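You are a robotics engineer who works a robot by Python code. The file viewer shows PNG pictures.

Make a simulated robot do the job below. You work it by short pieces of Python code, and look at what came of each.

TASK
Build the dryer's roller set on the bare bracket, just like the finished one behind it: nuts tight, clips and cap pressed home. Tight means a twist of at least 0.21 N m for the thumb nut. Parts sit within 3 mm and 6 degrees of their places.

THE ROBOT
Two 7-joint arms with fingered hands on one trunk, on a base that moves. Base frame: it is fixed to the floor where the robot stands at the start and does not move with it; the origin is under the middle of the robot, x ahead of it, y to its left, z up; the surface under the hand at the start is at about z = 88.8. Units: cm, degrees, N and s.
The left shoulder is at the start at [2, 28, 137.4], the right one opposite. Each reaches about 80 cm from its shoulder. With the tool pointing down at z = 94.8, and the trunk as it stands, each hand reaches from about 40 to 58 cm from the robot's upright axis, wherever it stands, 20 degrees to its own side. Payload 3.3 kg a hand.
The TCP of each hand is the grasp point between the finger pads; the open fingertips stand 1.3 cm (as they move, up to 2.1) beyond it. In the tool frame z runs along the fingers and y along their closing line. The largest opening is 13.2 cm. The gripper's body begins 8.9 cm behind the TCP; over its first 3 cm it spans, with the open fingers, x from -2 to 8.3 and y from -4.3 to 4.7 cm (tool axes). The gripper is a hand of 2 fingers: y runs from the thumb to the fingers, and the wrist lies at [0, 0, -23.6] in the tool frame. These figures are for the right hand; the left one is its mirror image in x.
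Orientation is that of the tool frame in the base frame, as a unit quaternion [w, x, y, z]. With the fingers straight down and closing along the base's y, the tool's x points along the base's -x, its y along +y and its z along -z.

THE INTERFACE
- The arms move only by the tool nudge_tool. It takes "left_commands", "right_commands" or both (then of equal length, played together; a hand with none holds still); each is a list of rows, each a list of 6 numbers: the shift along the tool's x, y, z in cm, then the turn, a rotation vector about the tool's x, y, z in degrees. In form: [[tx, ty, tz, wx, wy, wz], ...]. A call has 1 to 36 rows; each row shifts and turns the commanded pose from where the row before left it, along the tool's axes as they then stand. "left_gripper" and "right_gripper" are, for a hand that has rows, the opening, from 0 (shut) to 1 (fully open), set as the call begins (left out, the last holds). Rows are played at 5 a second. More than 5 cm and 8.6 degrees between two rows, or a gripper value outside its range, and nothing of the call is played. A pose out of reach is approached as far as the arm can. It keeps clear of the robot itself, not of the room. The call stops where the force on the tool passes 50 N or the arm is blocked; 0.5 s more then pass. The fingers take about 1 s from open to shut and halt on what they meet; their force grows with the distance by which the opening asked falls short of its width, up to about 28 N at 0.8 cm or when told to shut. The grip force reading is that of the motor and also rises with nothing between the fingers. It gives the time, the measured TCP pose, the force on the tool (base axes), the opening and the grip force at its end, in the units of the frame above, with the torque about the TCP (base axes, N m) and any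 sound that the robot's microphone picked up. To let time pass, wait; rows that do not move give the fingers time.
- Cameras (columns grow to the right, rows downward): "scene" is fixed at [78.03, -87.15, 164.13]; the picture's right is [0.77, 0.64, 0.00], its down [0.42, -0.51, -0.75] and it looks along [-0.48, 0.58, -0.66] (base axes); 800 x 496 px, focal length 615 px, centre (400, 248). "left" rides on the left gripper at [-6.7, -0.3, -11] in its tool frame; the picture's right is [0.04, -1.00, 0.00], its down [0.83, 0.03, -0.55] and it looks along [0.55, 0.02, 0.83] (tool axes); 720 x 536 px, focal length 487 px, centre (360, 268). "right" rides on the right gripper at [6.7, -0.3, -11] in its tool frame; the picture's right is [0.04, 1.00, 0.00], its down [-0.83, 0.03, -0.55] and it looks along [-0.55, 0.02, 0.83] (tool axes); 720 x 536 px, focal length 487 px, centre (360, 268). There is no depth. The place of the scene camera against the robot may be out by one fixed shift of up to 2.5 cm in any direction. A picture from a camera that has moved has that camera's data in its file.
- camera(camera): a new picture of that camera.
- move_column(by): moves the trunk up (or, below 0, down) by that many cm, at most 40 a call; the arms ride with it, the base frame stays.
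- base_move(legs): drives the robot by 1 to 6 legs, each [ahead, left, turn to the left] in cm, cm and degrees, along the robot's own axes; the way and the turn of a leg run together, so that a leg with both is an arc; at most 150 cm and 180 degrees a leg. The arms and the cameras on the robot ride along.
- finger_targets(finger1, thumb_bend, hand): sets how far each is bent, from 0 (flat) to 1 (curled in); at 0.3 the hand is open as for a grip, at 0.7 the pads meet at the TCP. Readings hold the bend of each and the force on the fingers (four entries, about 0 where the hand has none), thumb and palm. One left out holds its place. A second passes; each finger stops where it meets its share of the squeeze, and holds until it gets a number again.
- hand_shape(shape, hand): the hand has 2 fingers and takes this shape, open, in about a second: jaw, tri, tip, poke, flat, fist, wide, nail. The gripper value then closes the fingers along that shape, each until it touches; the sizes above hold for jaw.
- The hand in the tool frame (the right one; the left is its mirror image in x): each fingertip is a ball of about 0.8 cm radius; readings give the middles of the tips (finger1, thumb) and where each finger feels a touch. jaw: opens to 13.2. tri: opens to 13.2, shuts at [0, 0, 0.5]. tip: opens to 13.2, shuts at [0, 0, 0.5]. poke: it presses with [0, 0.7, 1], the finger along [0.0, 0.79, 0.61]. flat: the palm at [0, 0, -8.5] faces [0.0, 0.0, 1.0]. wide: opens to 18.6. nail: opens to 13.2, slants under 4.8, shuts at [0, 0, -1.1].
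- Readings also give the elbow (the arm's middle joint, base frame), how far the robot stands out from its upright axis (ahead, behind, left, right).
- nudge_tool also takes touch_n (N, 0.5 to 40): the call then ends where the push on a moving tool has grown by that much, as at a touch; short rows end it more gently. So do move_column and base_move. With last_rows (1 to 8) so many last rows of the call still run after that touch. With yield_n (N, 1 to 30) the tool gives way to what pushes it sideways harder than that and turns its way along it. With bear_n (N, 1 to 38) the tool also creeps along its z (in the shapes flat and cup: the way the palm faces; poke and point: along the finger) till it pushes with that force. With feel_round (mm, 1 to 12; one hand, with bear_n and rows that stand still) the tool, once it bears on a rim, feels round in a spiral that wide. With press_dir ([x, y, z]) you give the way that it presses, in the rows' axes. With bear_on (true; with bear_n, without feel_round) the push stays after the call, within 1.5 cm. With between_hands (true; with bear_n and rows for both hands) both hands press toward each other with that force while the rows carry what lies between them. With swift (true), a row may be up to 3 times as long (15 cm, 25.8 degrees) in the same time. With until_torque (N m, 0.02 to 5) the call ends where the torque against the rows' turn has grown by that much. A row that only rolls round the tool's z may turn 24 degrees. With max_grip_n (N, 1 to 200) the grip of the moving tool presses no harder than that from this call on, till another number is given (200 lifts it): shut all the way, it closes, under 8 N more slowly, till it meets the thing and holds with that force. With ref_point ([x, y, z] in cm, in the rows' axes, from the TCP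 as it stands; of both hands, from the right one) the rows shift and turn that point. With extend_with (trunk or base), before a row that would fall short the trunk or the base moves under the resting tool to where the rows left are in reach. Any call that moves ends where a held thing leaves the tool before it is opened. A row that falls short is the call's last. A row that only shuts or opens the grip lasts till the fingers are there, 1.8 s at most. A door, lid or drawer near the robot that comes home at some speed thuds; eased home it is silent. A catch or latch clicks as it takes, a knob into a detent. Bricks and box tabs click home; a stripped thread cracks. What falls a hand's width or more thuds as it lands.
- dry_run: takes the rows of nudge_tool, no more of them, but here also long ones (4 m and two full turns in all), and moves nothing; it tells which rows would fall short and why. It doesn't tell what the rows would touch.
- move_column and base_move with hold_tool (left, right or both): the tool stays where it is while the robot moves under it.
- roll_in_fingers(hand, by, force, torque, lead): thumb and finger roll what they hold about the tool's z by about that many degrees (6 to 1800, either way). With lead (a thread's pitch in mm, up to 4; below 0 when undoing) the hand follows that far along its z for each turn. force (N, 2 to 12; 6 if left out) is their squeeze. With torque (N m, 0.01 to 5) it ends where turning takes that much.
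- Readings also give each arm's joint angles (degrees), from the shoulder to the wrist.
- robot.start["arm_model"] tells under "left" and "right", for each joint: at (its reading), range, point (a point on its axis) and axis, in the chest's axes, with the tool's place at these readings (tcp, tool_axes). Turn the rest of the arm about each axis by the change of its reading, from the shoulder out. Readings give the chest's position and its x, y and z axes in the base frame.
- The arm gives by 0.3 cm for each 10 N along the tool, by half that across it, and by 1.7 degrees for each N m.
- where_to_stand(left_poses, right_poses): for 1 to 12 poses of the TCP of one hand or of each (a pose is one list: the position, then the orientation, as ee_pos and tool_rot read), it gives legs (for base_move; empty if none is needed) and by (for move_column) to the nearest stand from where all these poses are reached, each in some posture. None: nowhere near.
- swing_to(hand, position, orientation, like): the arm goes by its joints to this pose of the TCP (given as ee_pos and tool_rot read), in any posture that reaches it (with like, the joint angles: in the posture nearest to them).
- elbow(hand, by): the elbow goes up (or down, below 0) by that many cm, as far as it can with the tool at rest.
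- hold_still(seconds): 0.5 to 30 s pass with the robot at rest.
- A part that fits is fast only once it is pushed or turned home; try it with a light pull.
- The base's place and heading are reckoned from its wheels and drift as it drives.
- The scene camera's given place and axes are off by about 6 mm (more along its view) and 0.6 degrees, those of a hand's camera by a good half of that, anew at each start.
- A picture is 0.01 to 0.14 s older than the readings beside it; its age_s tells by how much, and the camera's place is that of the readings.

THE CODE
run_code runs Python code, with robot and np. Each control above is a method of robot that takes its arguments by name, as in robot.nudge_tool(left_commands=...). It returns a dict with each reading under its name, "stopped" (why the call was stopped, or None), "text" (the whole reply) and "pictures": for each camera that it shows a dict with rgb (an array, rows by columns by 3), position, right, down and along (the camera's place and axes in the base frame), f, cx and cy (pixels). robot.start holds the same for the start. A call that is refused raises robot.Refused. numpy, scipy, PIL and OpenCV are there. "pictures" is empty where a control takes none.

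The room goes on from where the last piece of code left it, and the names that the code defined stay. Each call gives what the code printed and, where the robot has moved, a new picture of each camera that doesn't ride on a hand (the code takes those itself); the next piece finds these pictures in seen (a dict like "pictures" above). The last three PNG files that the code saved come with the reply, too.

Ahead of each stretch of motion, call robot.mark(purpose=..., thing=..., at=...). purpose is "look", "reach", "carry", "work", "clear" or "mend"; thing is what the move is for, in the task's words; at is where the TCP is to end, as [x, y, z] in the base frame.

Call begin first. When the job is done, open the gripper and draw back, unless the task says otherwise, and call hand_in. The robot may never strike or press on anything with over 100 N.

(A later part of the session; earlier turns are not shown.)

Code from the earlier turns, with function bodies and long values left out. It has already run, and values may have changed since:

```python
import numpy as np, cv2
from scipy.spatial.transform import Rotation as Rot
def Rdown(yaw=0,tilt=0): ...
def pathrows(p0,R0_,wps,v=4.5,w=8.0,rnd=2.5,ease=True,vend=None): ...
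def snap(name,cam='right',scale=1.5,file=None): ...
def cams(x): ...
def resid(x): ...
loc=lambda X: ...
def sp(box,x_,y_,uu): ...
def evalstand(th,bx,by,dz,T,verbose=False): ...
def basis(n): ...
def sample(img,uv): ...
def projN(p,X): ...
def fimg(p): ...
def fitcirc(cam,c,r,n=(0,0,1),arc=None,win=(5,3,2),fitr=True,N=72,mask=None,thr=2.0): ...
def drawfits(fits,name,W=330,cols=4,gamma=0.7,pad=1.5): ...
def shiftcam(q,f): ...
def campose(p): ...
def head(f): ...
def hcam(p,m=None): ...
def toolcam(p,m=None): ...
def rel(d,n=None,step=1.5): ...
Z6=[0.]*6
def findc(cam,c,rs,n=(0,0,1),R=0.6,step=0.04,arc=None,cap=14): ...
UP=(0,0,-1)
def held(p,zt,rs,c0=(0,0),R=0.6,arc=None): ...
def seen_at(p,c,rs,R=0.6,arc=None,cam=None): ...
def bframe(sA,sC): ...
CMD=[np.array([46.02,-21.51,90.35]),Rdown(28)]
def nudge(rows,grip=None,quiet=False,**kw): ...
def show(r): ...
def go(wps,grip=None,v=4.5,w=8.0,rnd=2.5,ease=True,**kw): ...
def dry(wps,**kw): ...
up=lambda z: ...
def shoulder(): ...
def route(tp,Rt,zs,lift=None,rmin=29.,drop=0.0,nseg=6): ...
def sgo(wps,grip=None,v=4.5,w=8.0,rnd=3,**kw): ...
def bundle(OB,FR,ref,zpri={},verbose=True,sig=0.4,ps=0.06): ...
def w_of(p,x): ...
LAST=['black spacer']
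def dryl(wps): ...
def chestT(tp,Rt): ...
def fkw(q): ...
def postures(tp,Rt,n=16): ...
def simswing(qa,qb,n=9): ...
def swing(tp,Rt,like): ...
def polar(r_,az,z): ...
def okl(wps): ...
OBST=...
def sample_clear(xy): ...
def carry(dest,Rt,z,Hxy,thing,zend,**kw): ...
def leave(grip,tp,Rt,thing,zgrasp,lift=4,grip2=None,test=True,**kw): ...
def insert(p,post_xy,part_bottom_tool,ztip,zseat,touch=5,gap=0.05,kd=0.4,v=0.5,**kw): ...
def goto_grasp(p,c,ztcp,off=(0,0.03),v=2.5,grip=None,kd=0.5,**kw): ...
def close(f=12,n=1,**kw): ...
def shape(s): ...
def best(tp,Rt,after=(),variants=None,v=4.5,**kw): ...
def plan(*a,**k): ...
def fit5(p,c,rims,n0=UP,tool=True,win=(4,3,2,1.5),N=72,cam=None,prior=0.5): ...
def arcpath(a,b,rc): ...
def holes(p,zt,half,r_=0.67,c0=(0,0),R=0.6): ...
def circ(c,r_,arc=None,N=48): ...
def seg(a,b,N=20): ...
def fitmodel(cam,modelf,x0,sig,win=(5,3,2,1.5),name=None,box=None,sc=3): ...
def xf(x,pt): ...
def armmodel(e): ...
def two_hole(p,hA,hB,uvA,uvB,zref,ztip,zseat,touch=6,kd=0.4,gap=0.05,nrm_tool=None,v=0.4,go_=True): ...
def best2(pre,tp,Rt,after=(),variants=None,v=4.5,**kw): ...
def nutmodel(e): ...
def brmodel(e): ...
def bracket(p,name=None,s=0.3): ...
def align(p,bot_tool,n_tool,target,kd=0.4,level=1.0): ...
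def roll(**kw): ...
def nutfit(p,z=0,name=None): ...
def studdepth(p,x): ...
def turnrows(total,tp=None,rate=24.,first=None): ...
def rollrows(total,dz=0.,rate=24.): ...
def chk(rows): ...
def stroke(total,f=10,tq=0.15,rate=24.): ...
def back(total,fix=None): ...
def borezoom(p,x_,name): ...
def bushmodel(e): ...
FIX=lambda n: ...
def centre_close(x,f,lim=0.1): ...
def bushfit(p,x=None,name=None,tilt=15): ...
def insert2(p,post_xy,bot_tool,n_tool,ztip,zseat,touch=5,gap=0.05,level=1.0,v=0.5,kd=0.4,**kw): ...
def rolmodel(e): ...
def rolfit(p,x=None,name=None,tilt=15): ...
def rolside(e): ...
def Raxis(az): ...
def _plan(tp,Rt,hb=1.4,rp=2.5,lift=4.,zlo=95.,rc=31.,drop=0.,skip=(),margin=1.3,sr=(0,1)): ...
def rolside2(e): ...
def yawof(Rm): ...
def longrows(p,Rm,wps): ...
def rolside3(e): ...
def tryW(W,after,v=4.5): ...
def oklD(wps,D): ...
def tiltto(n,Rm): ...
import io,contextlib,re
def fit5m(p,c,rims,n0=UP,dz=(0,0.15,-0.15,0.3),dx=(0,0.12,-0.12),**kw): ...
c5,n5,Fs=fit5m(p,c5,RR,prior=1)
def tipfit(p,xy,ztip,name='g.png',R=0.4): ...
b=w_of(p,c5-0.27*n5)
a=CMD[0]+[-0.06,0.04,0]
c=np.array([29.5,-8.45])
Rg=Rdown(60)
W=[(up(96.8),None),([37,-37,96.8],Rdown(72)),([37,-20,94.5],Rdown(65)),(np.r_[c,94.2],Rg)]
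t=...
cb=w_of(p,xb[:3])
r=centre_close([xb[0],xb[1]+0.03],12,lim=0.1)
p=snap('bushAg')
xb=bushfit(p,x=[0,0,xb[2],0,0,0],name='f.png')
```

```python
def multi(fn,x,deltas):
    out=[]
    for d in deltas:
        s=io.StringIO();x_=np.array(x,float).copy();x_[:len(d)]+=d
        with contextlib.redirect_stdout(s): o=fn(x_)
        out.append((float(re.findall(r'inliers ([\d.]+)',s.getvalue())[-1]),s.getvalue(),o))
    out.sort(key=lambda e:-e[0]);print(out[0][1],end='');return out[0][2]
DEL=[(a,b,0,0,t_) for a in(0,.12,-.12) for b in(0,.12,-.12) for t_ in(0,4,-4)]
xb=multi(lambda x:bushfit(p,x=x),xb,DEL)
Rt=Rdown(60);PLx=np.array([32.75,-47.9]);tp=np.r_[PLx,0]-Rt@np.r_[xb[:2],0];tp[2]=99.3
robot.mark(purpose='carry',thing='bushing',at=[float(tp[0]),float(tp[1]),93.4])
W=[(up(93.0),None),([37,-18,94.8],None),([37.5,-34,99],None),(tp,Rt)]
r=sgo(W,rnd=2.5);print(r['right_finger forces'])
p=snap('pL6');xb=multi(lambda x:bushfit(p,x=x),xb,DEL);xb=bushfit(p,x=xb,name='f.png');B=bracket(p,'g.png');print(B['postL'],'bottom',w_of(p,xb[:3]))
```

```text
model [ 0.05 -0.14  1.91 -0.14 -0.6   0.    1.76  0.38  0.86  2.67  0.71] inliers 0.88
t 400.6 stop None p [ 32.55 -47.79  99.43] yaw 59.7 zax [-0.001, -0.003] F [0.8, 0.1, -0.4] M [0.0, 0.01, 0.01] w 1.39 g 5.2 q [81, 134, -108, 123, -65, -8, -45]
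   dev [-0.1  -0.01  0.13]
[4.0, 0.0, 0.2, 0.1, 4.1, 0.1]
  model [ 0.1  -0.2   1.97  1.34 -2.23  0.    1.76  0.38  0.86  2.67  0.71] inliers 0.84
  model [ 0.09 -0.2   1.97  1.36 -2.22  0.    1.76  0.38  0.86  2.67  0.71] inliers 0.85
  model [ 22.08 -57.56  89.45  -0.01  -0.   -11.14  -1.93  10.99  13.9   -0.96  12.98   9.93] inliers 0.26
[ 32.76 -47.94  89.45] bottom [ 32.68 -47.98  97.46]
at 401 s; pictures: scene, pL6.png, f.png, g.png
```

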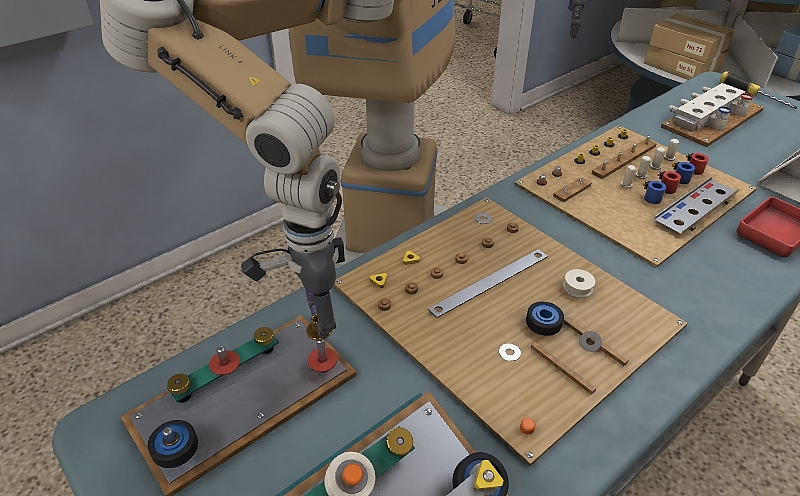

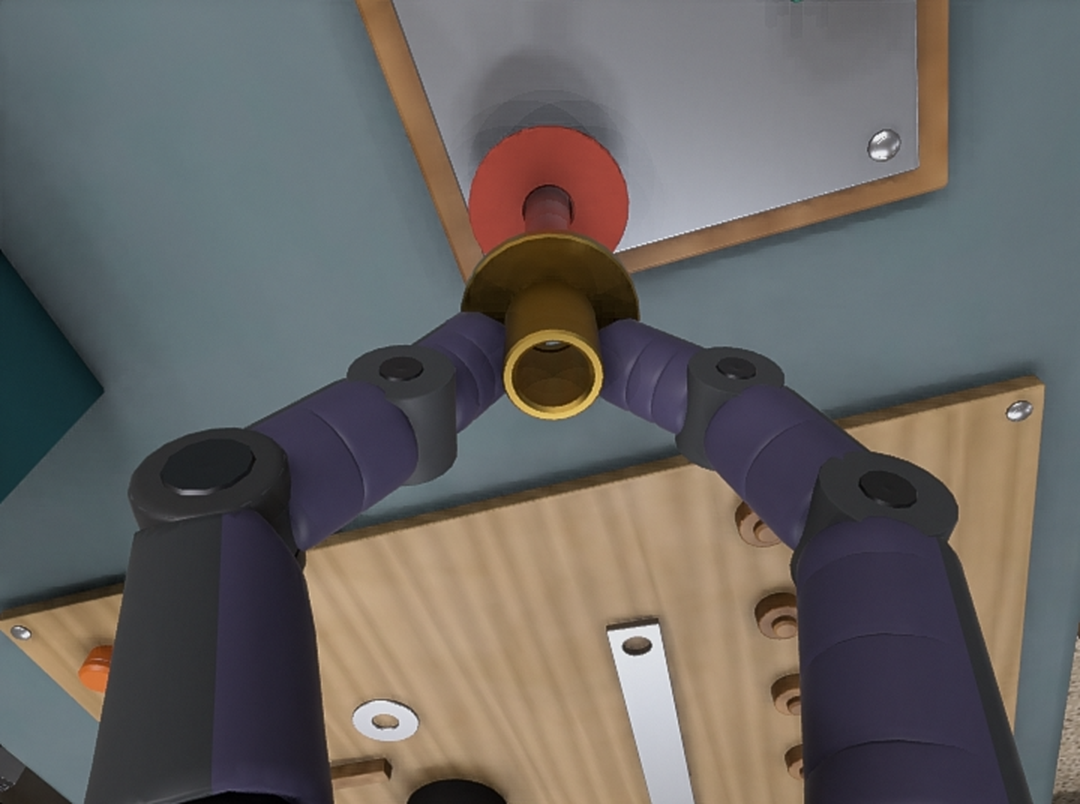

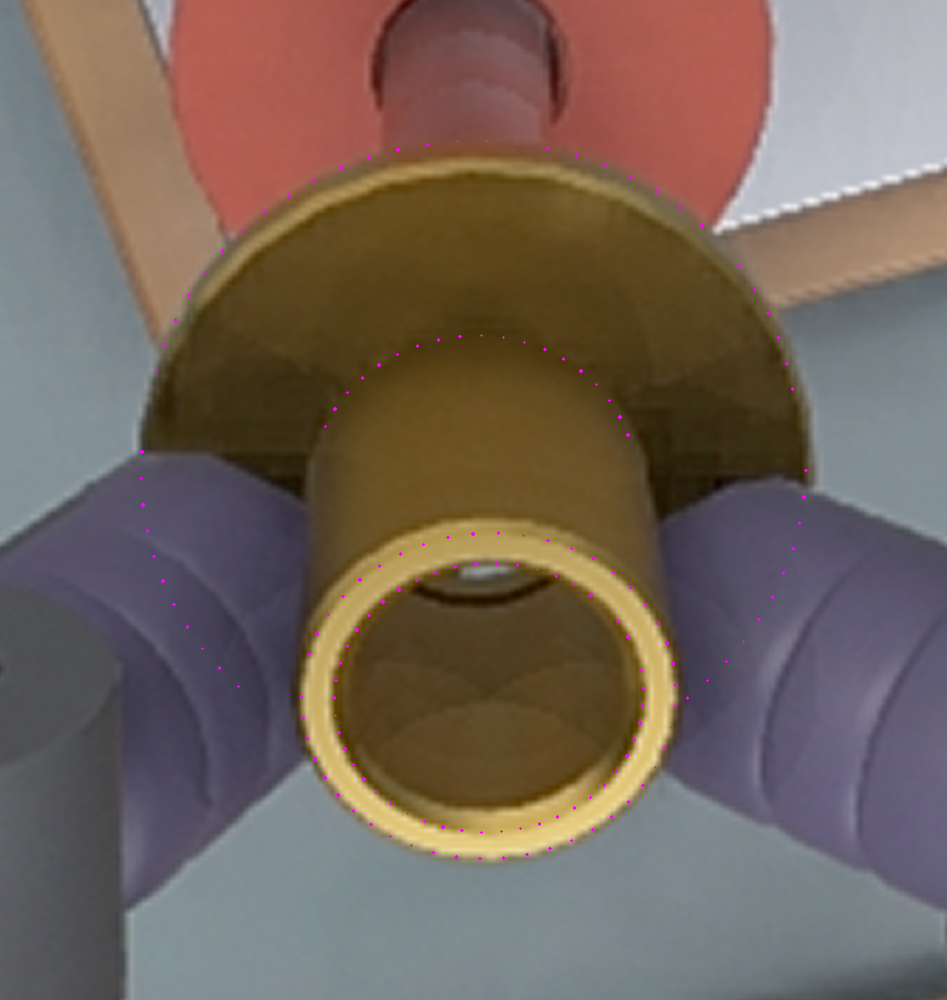

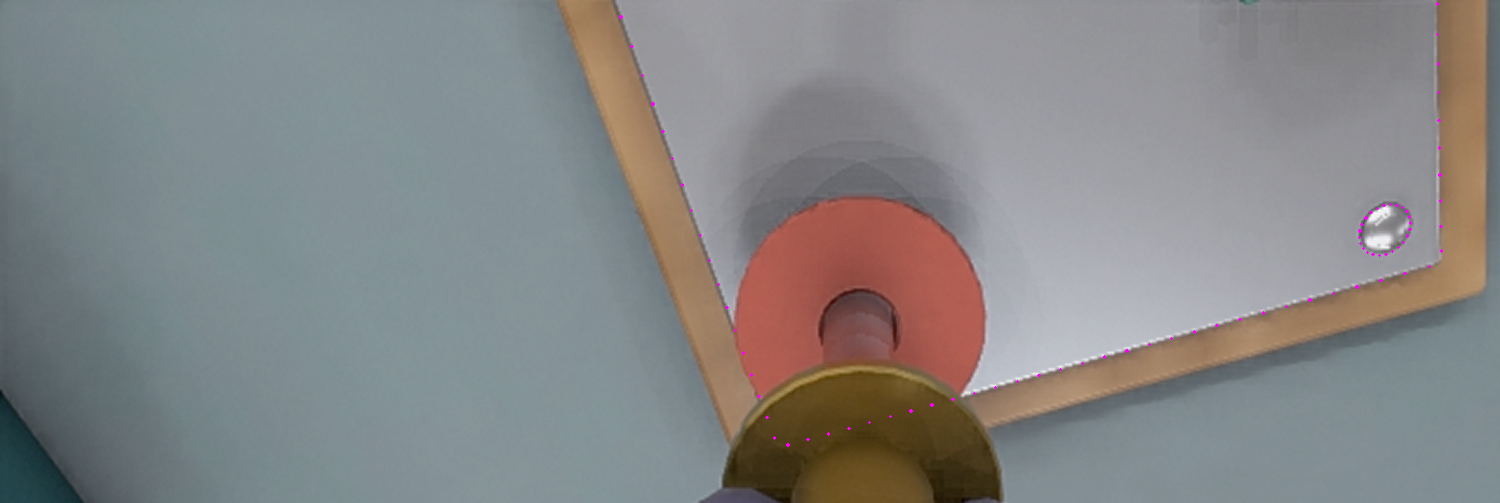

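```python
nb=Rot.from_rotvec(np.radians(xb[3:6])).apply([0,0,-1])
r=insert2(p,B['postL'][:2],xb[:3],nb,95.75,91.35,touch=4,gap=0.08,v=0.5,level=0.9)
p=snap('pL7');print(w_of(p,xb[:3]))
```

```text
align shift [ 0.16  0.07 -1.21] turn [-0.97  2.08  0.  ]
t 403.5 stop None p [ 32.86 -47.79  93.36] yaw 59.9 zax [-0.032, -0.012] F [-1.1, 1.7, 1.0] M [0.03, 0.03, -0.02] w 1.35 g 5.7 q [86, 125, -125, 114, -55, -13, -48]
   dev [ 0.11 -0.07  0.01]
[ 32.92 -48.    91.38]
at 404 s; pictures: scene, pL7.png
```

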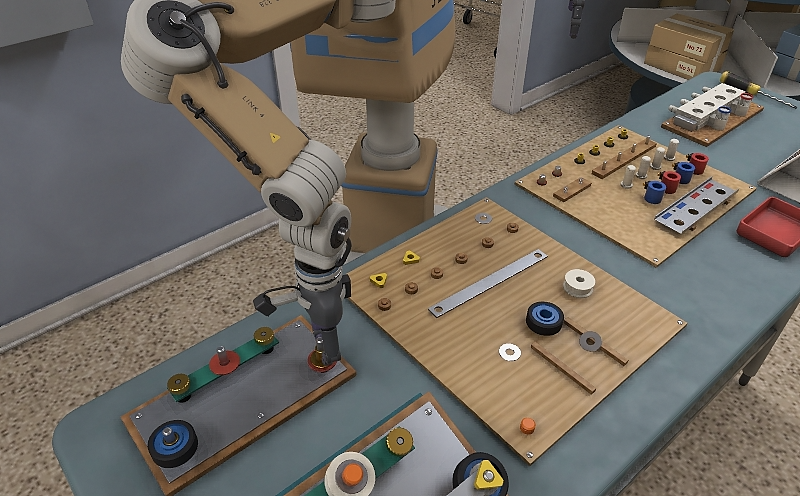

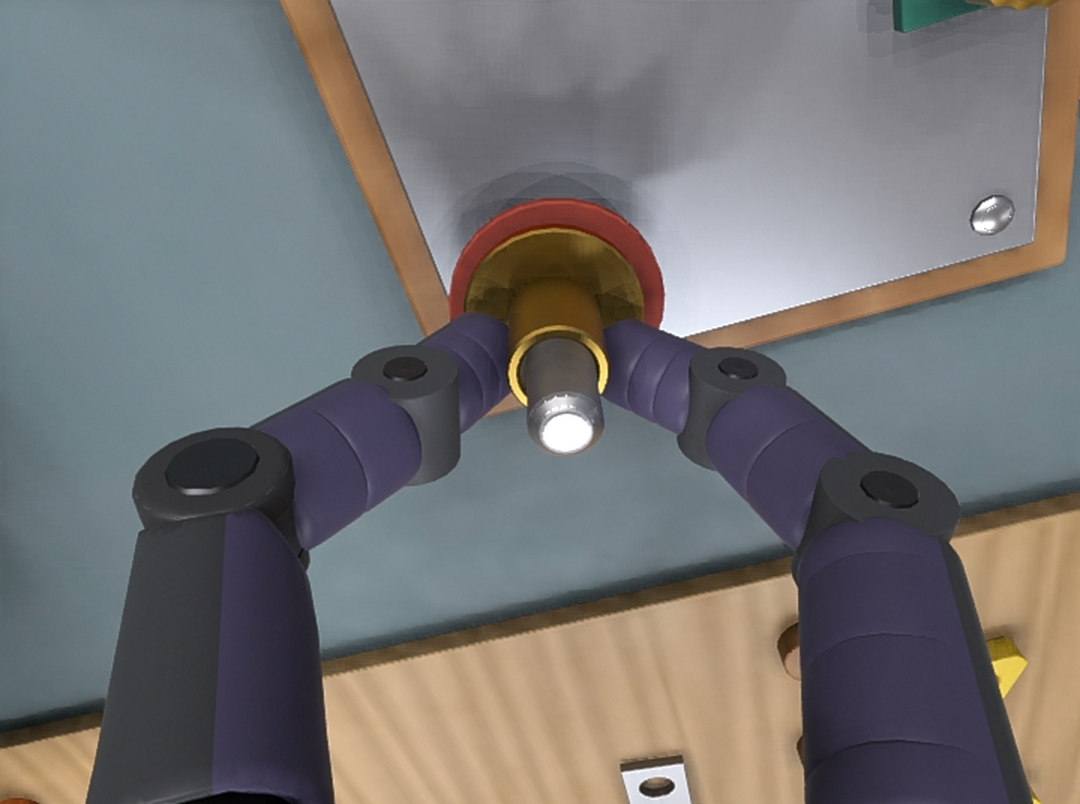

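```python
OBST['postL']=[32.8,-47.95,2.2,95.78];OBST.pop('bushA',None)
c=np.array([53.82,-18.96]);Rg=Rdown(60)
W=[(up(97.6),Rdown(60)),([41,-37,97.3],None),(np.r_[c,94.2],Rg)]
t=okl(W+[(np.r_[c,90.4],None),(np.r_[c,94],None),([41,-37,99],None),([32.8,-47.9,99.3],Rdown(60)),([32.8,-47.9,93],None)]);print(t);assert t=='ok'
robot.mark(purpose='clear',thing='bushing',at=[float(a) for a in up(97.6)])
nudge([Z6],0.58,quiet=True,max_grip_n=15)
robot.mark(purpose='reach',thing='roller',at=[float(c[0]),float(c[1]),90.45]);LAST[0]='roller'
r=sgo(W,rnd=2)
p=snap('rolAh');xr=rolfit(p,name='f.png');cb=w_of(p,xr[:3]);print(cb)
```

```text
ok
t 407.7 stop None p [ 53.88 -18.76  94.01] yaw 60.3 zax [0.001, -0.002] F [0.4, -0.1, 0.1] M [0.0, 0.02, 0.0] w 7.6 g 0.0 q [83, 58, -112, 99, -63, -8, 8]
   dev [ 0.06  0.2  -0.19]
  model [ 0.21  0.03  5.27 -0.02  0.15 -0.    2.86  2.17  0.93  1.4   2.13  2.19] inliers 0.98
[ 53.75 -18.93  88.74]
at 408 s; pictures: scene, rolAh.png, f.png
```

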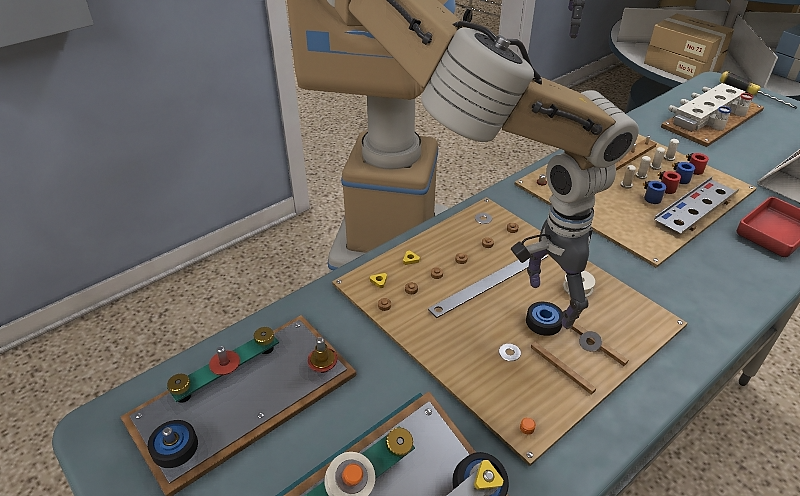

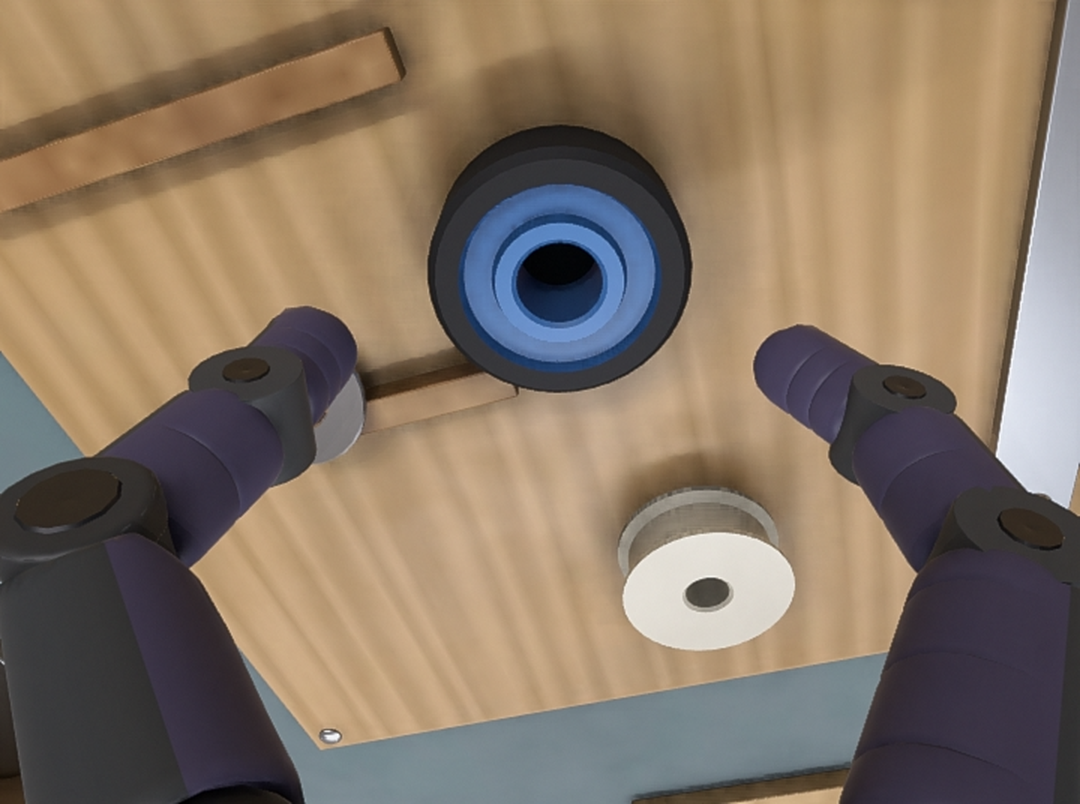

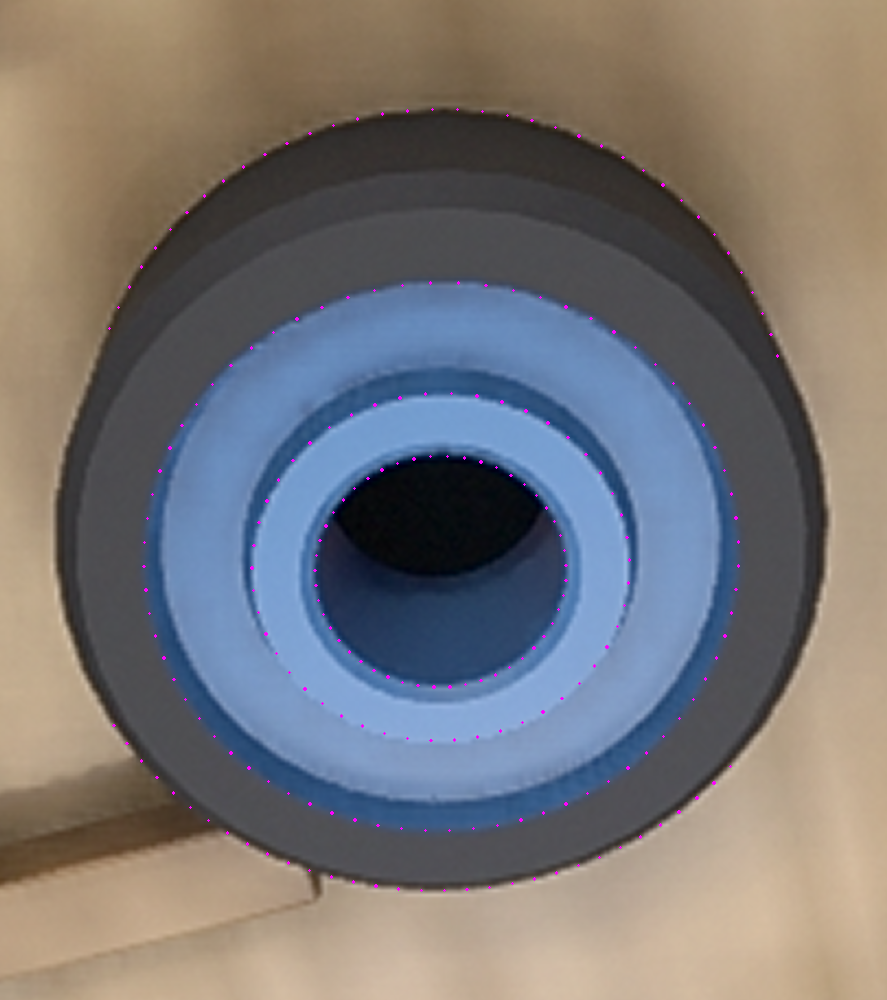

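```python
r=goto_grasp(p,cb,90.38,off=(0,-0.05),v=1.6)
p=snap('g',scale=0);xr=rolfit(p)
r=centre_close([xr[0],xr[1]+0.05],15,lim=0.12)
p=snap('rolAg');xr=multi(lambda x:rolfit(p,x=x),xr,DEL[:9])
```

```text
grasp correction [-0.15 -0.07 -3.77]
t 409.3 stop None p [ 53.66 -18.89  90.4 ] yaw 60.3 zax [0.002, 0.001] F [0.0, -0.1, 0.5] M [0.02, 0.02, 0.01] w 7.6 g 0.0 q [77, 56, -113, 94, -57, -10, 5]
   dev [-0.03  0.09  0.02]
  model [-0.02 -0.    1.57  0.02  0.15  0.    2.86  2.17  0.93  1.4   2.13  2.19] inliers 0.92
t 411.0 stop None p [ 53.66 -18.9   90.38] yaw 60.3 zax [0.002, 0.001] F [-0.5, 0.2, 0.0] M [-0.03, -0.03, -0.01] w 5.13 g 15.1 q [77, 56, -113, 94, -57, -10, 5]
   dev [-0.02  0.06 -0.  ]
   tips [[0.03, 3.36, 0.48], [0.04, -3.31, 0.43]] [14.2, 0.0, 0.0, 0.0, 14.2, 0.1]
  model [-0.03  0.09  1.53 -0.31 -0.13  0.    2.86  2.17  0.93  1.4   2.13  2.19] inliers 0.91
at 411 s; pictures: scene, rolAg.png
```

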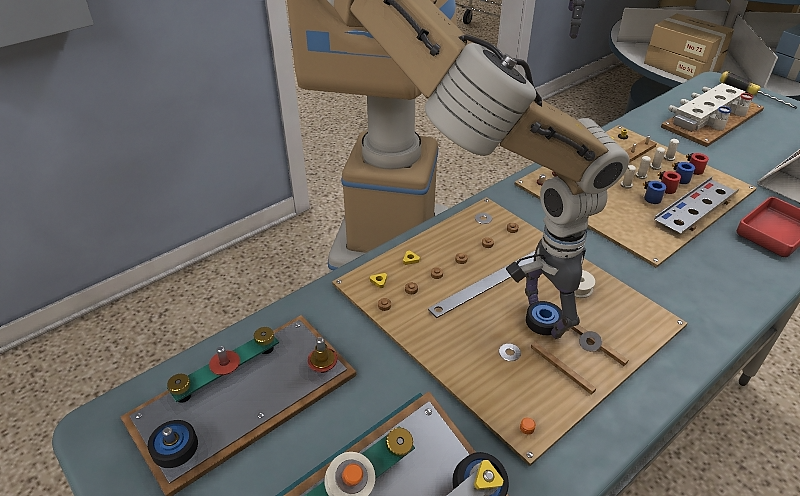

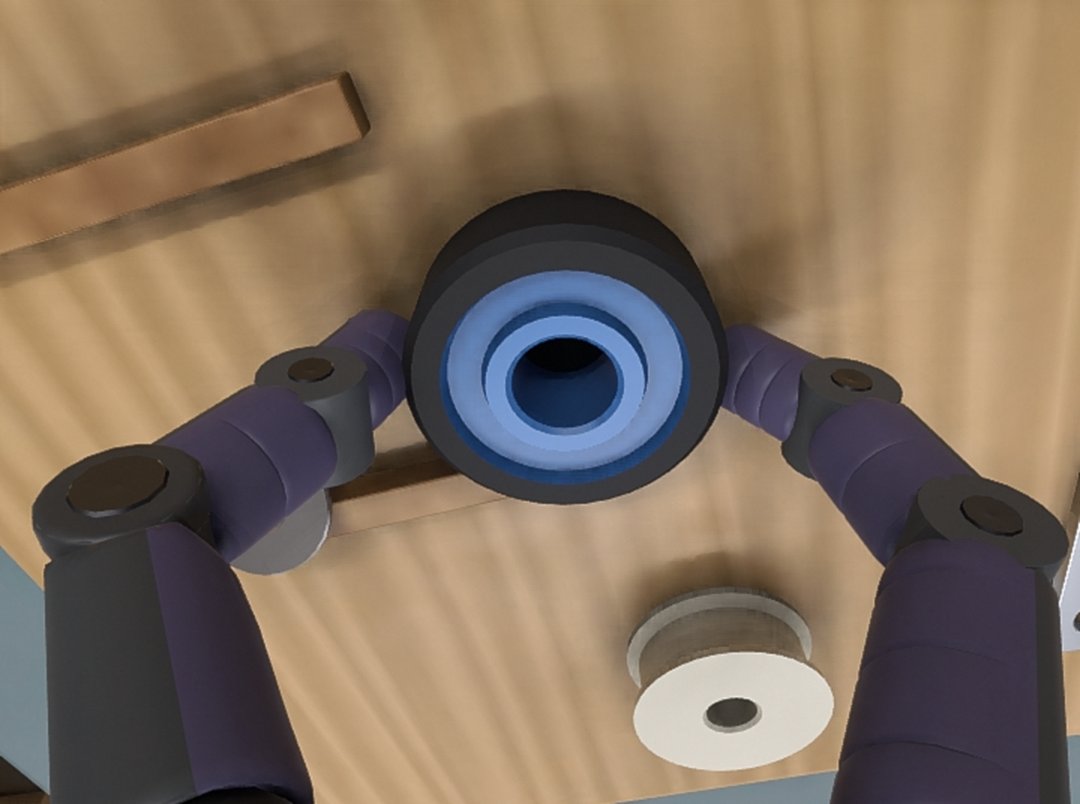

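```python
Rt=Rdown(60);tp=np.r_[32.8,-47.95,0]-Rt@np.r_[xr[:2],0];tp[2]=99.6
robot.mark(purpose='carry',thing='roller',at=[float(tp[0]),float(tp[1]),93.4])
W=[(up(93.5),None),([43,-34,99.5],None),(tp,Rt)]
r=sgo(W,rnd=2.5);print(r['right_finger forces'])
p=snap('pL8');xr=multi(lambda x:rolfit(p,x=x),xr,DEL[:9]);B=bracket(p,'g.png');print(B['postL'],'bottom',w_of(p,xr[:3]))
```

```text
t 413.8 stop None p [ 33.06 -47.88  99.73] yaw 59.7 zax [-0.0, -0.007] F [0.2, -0.2, -0.5] M [0.01, 0.01, 0.0] w 5.11 g 15.2 q [82, 133, -109, 122, -66, -8, -46]
   dev [0.2  0.14 0.13]
[14.2, 0.0, 0.0, 0.0, 14.0, 0.1]
  model [-0.03  0.08  1.53 -0.41 -0.41  0.    2.86  2.17  0.93  1.4   2.13  2.19] inliers 0.91
  model [ 22.18 -57.5   89.44  -0.01   0.   -11.17  -1.93  10.99  13.9   -0.96  12.98   9.93] inliers 0.24
[ 32.86 -47.89  89.44] bottom [ 33.   -47.82  98.19]
at 414 s; pictures: scene, pL8.png, g.png
```

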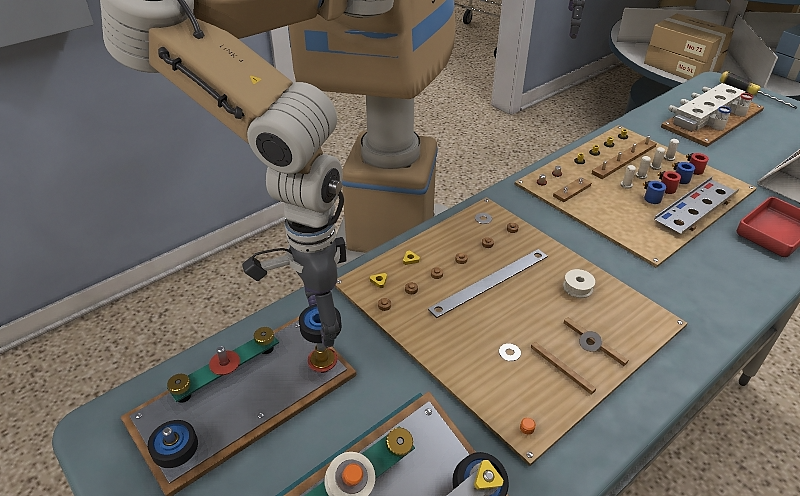

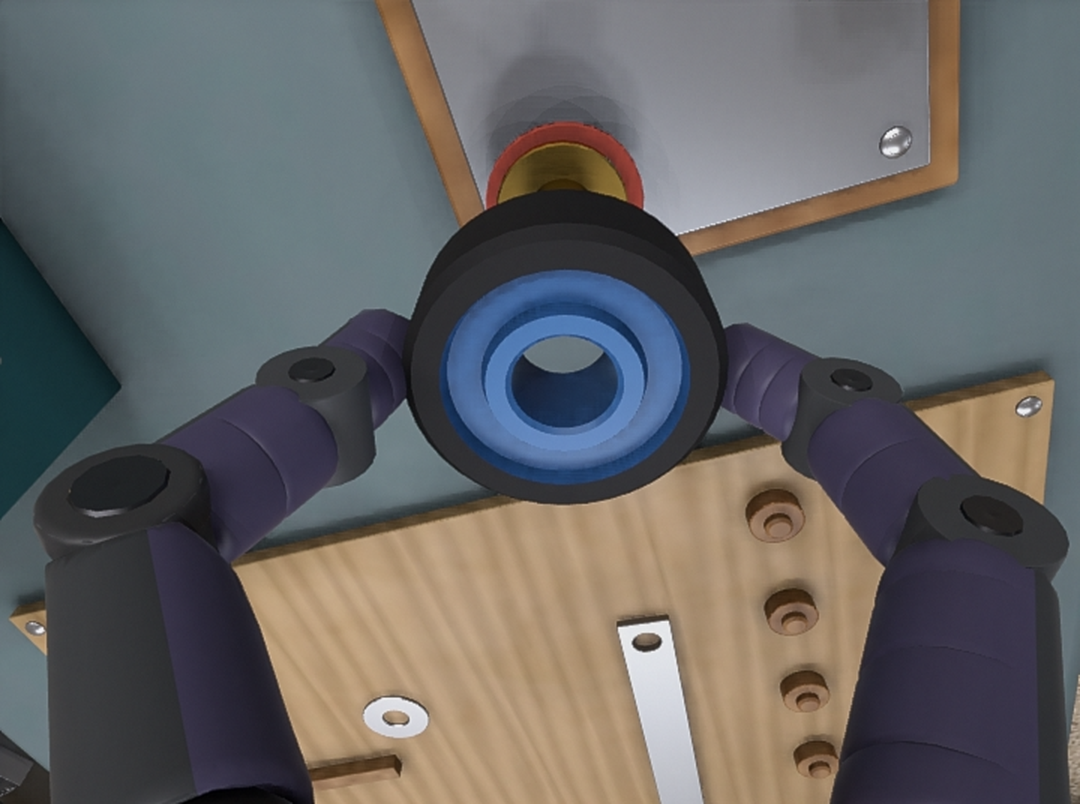

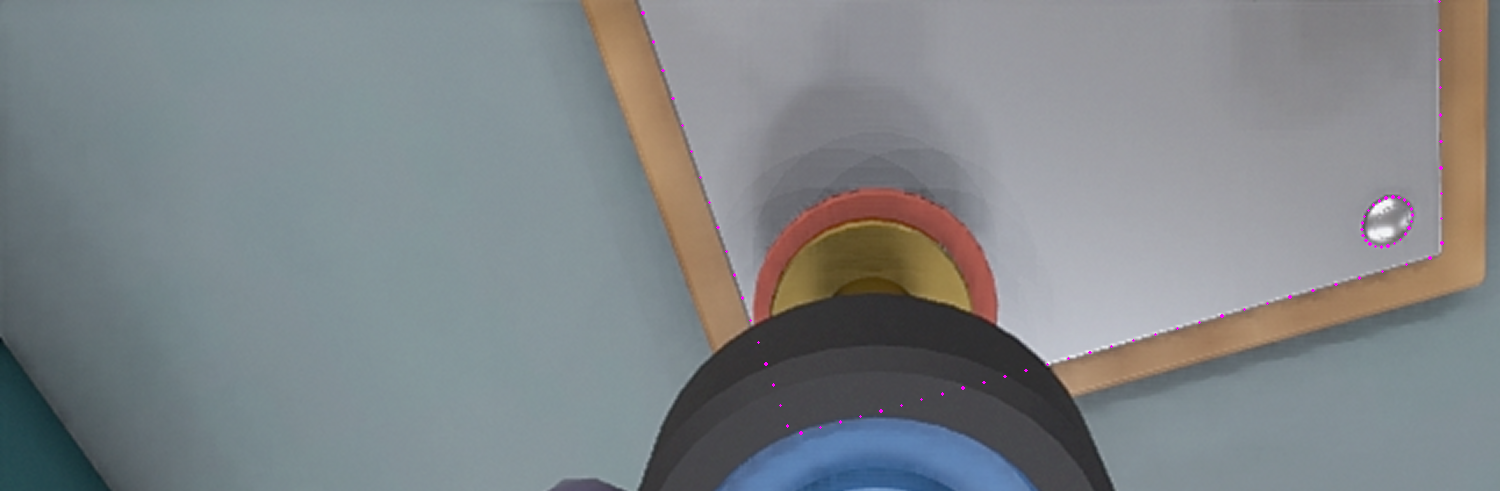

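```python
cam=hcam(p);Fb=fitcirc(cam,[32.86,-47.9,91.72],1.72,arc=(240,70),fitr=False,win=(4,3,2));print(Fb['c'],Fb['n'])
tgt=(Fb['c'][:2]+B['postL'][:2])/2
nb=Rot.from_rotvec(np.radians(xr[3:6])).apply([0,0,-1])
r=insert2(p,tgt,xr[:3],nb,95.75,91.75,touch=5,gap=0.08,v=0.5,level=0.9)
p=snap('pL9');print(w_of(p,xr[:3]))
```

```text
[ 32.78 -48.06  91.72] 0.9655172413793104
  align shift [-0.18 -0.15 -1.94] turn [-0.16 -0.18  0.  ]
t 416.9 stop None p [ 32.78 -48.15  93.49] yaw 59.7 zax [0.001, -0.006] F [0.5, 0.0, 1.1] M [-0.01, -0.07, -0.02] w 5.11 g 15.0 q [93, 129, -129, 111, -55, -15, -53]
   dev [-0.01 -0.06  0.18]
[ 32.72 -48.09  91.95]
at 417 s; pictures: scene, pL9.png
```

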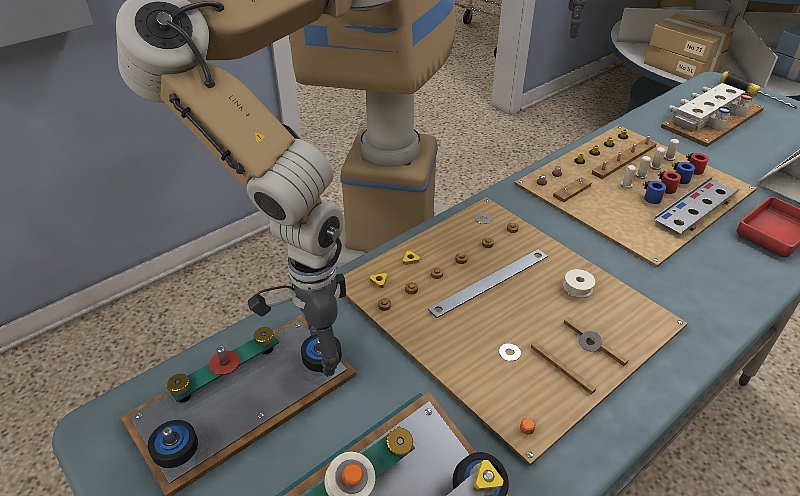

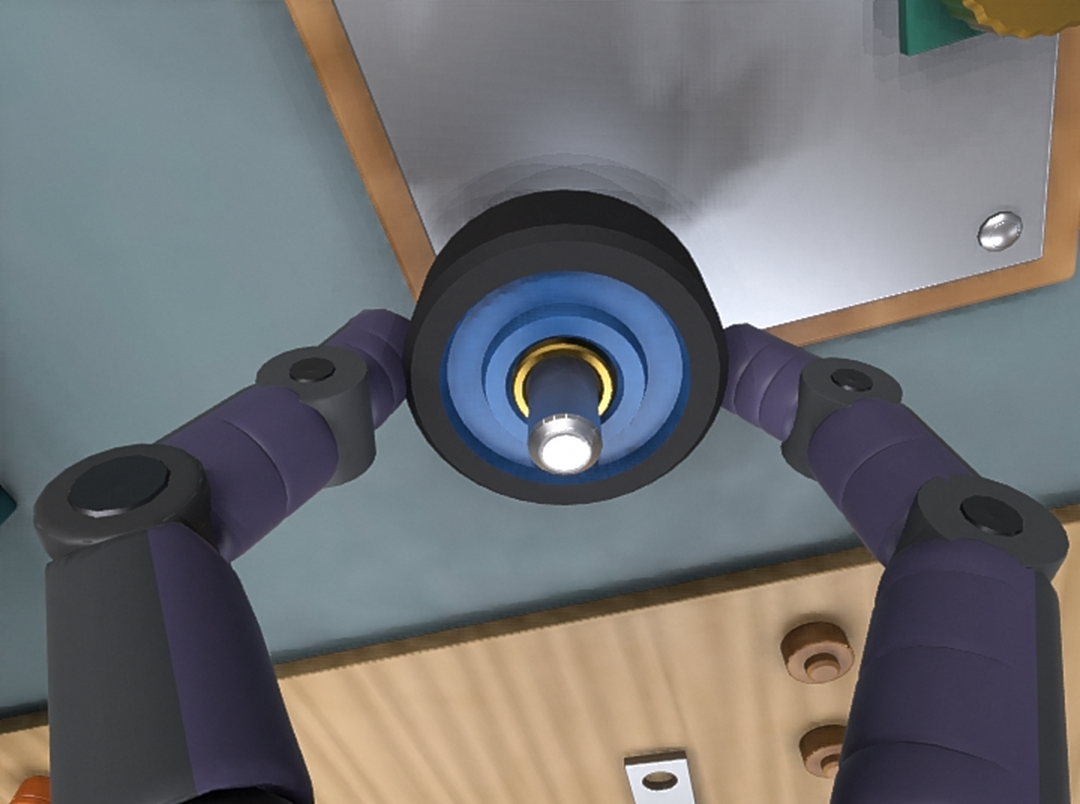

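```python
OBST['postL']=[32.8,-47.95,2.9,95.78];OBST.pop('rolA',None)
c=np.array([54.45,-8.0]);Rg=Rdown(60)
W=[(up(97.6),Rdown(60)),([41,-37,97.3],None),(np.r_[c,94.0],Rg)]
t=okl(W+[(np.r_[c,90.3],None),(np.r_[c,94],None),([39,-35,99],None),([22.2,-57.6,98.8],Rdown(70)),([22.2,-57.6,93],None)]);print(t,shoulder());assert t=='ok'
robot.mark(purpose='clear',thing='roller',at=[float(a) for a in up(97.6)])
nudge([[0,0,0.08,0,0,0]],0.54,quiet=True)
robot.mark(purpose='reach',thing='pulley',at=[float(c[0]),float(c[1]),90.3]);LAST[0]='pulley'
r=sgo(W,rnd=2)
p=snap('pulh');PULR=[(2.5,0,(180,70)),(2.5,-2.0,(0,65)),(0.72,0,None)]
tc=toolcam(p);c0=findc(tc,[0,0,p['tcp'][0][2]-90.8],PULR,n=UP,R=0.7);c5,n5,Fs=fit5m(p,c0,PULR);drawfits([('p',Fs)],'f.png',W=700);print(w_of(p,c5))
```

```text
ok [ 19.48 -22.69 138.36]
t 421.0 stop None p [54.29 -7.89 94.13] yaw 60.3 zax [-0.006, -0.001] F [0.3, 0.3, -0.4] M [0.01, -0.04, 0.0] w 7.13 g 0.0 q [85, 37, -115, 88, -62, -3, 19]
   dev [-0.16  0.11  0.13]
  fit5 c [-0.06 -0.09  3.48] tilt toward x,y (deg) [-0.9  0.7] inliers 0.92
[54.38 -7.89 90.65]
at 421 s; pictures: scene, pulh.png, f.png
```

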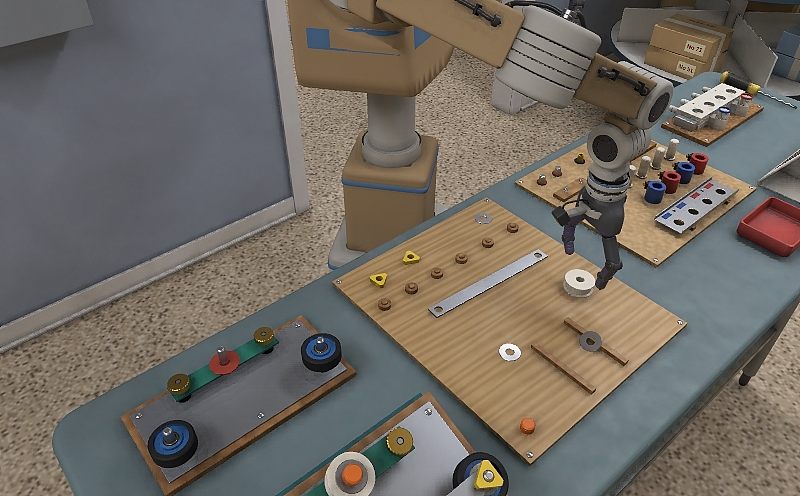

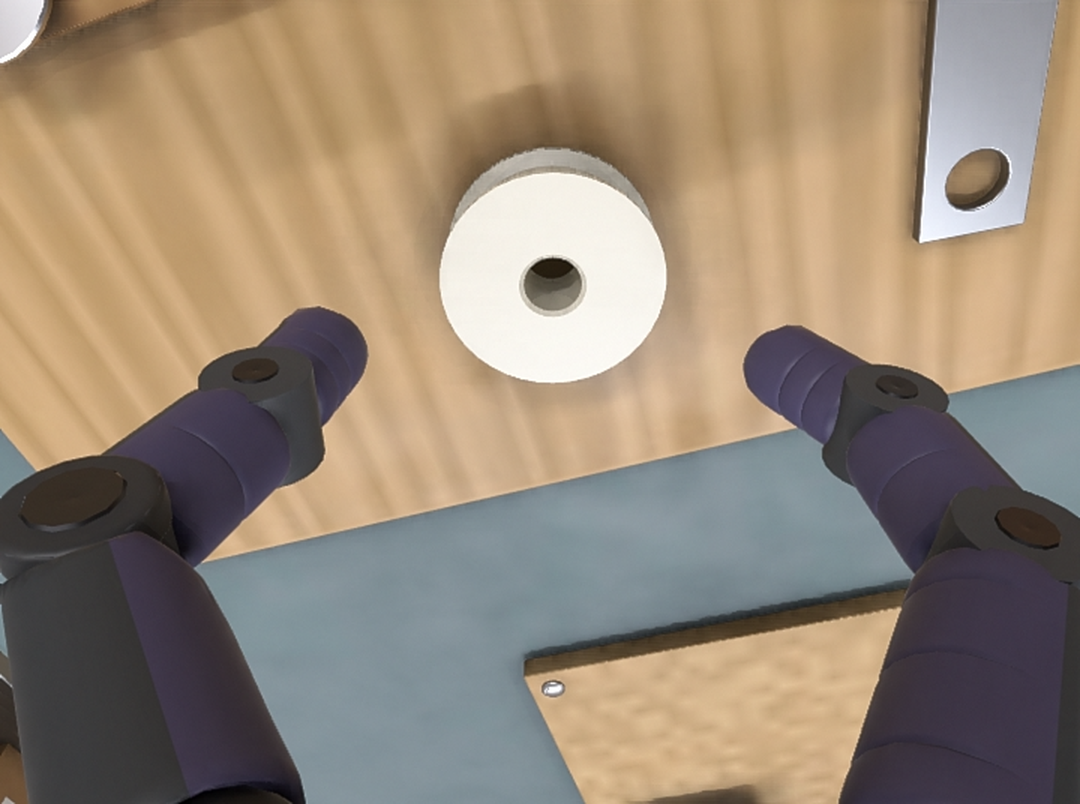

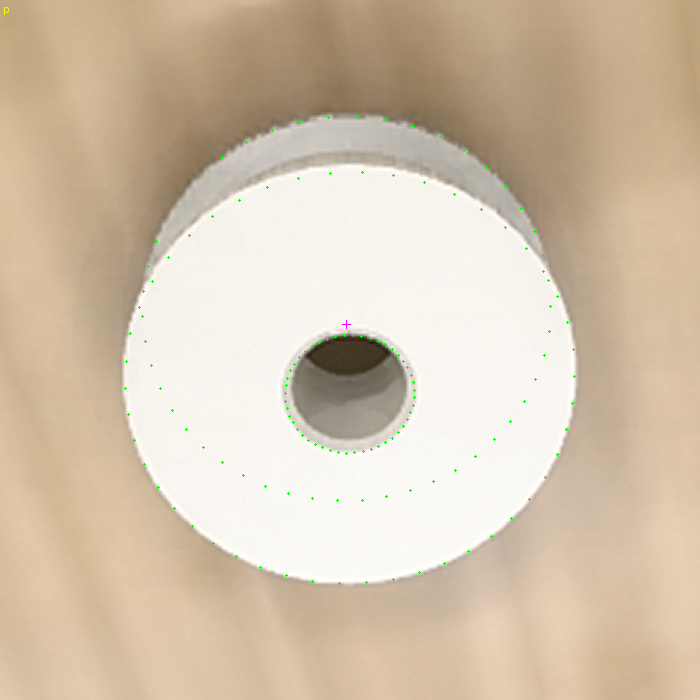

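```python
PULR=[(2.5,0,(180,75)),(2.5,-0.2,(0,60)),(2.5,-2.0,(0,55)),(0.76,0,None)]
c5,n5,Fs=fit5m(p,c5,PULR,dz=(0,-.1),dx=(0,.06))
r=goto_grasp(p,w_of(p,c5),90.3,off=(0,-0.03),v=1.6)
p=snap('g',scale=0);c0=findc(toolcam(p),[0,0,p['tcp'][0][2]-90.75],PULR,n=UP,R=0.4);c5,n5,Fs=fit5m(p,c0,PULR,dz=(0,-.1,.1),dx=(0,))
r=centre_close([c5[0],c5[1]+0.03],14,lim=0.12)
p=snap('pulg');c0=findc(toolcam(p),[0,0,c5[2]],PULR,n=UP,R=0.4);c5,n5,Fs=fit5m(p,c0,PULR,dz=(0,-.1,.1),dx=(0,));drawfits([('p',Fs)],'f.png',W=700)
```

```text
fit5 c [-0.04 -0.1   3.5 ] tilt toward x,y (deg) [-0.1  0.4] inliers 0.83
grasp correction [ 0.    0.04 -3.73]
t 422.1 stop None p [54.26 -7.8  90.33] yaw 60.3 zax [-0.007, -0.004] F [0.2, 0.1, 0.6] M [0.0, 0.01, 0.0] w 7.13 g 0.1 q [80, 35, -116, 82, -58, -4, 15]
   dev [-0.15  0.13  0.03]
  fit5 c [ 0.02  0.05 -0.35] tilt toward x,y (deg) [-0.3  0.4] inliers 0.75
t 423.9 stop None p [54.27 -7.76 90.3 ] yaw 60.3 zax [-0.003, -0.002] F [0.4, -0.2, 0.8] M [0.03, 0.01, 0.01] w 4.31 g 14.1 q [80, 35, -116, 82, -58, -4, 16]
   dev [-0.1   0.14 -0.01]
   tips [[0.0, 2.98, 0.51], [-0.04, -2.93, 0.33]] [12.4, 0.1, 0.0, 0.0, 12.5, 0.1]
  fit5 c [ 0.03  0.06 -0.38] tilt toward x,y (deg) [-0.2  0.2] inliers 0.68
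at 424 s; pictures: scene, pulg.png, f.png
```

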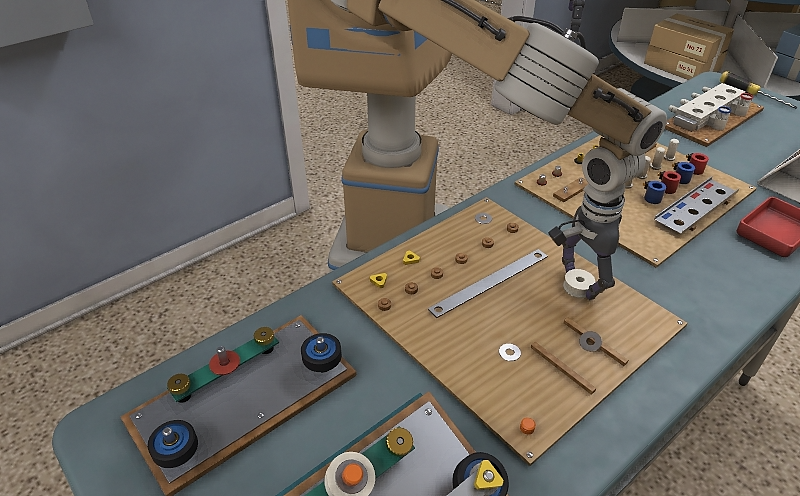

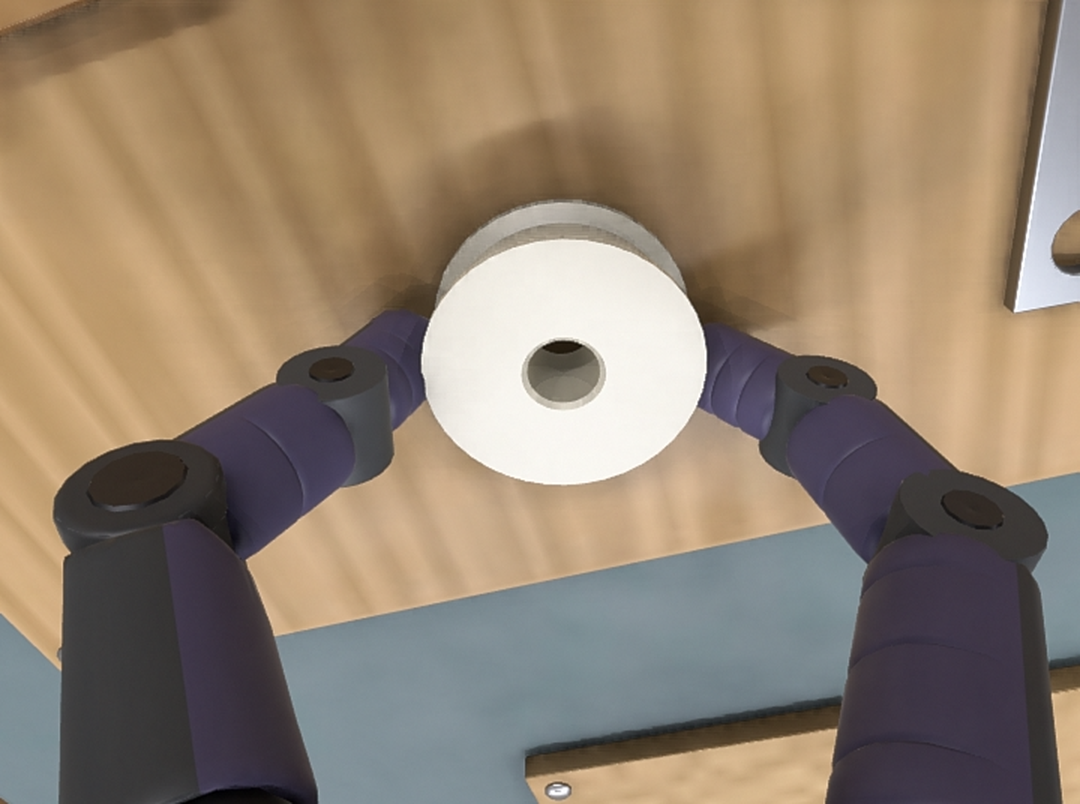

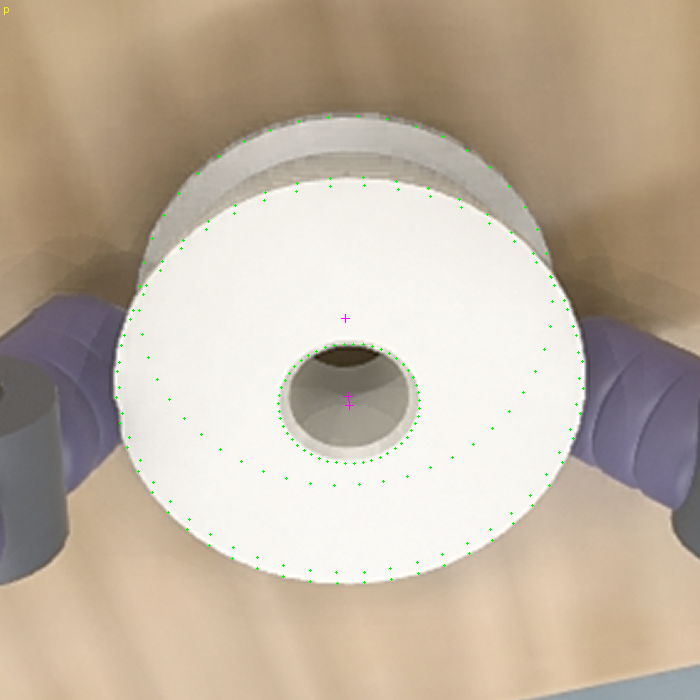

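```python
PULR=[(2.5,0,None),(2.5,-2.05,(0,55)),(0.75,0,None)]
c5,n5,Fs=fit5m(p,c5,PULR,dz=(0,-.1,-.2),dx=(0,0.08))
Rt=Rdown(70);PIN=np.array([22.2,-57.55]);tp=np.r_[PIN,0]-Rt@np.r_[c5[:2],0];tp[2]=99.0
robot.mark(purpose='carry',thing='pulley',at=[float(tp[0]),float(tp[1]),93.45])
W=[(up(93.0),None),([38,-33,99.2],Rdown(65)),(tp,Rt)]
r=sgo(W,rnd=3);print(r['right_finger forces'])
p=snap('pin4');c5,n5,Fs=fit5m(p,c5,PULR,dz=(0,-.1,.1),dx=(0,0.08,-.08));B=bracket(p,'g.png');print(B['pin']+[.09,-.04,0],'bottom',w_of(p,c5-2.0*n5));drawfits([('p',Fs)],'f.png',W=600)
```

```text
fit5 c [ 0.1   0.05 -0.43] tilt toward x,y (deg) [1.  0.1] inliers 0.89
t 428.0 stop None p [ 22.27 -57.47  98.84] yaw 70.0 zax [0.003, -0.0] F [-0.6, 0.4, -0.9] M [-0.01, 0.0, 0.0] w 4.24 g 14.3 q [60, 140, -126, 106, -31, 8, -79]
   dev [-0.01  0.   -0.16]
[12.5, 0.0, 0.0, 0.1, 12.5, 0.0]
  fit5 c [ 0.11  0.06 -0.42] tilt toward x,y (deg) [1.1 0. ] inliers 0.95
  model [ 22.11 -57.35  89.55   0.05   0.02 -11.21  -1.93  10.99  13.9   -0.96  12.98   9.93] inliers 0.47
[ 22.2  -57.39  89.55] bottom [ 22.19 -57.51  97.26]
at 428 s; pictures: scene, pin4.png, g.png, f.png
```

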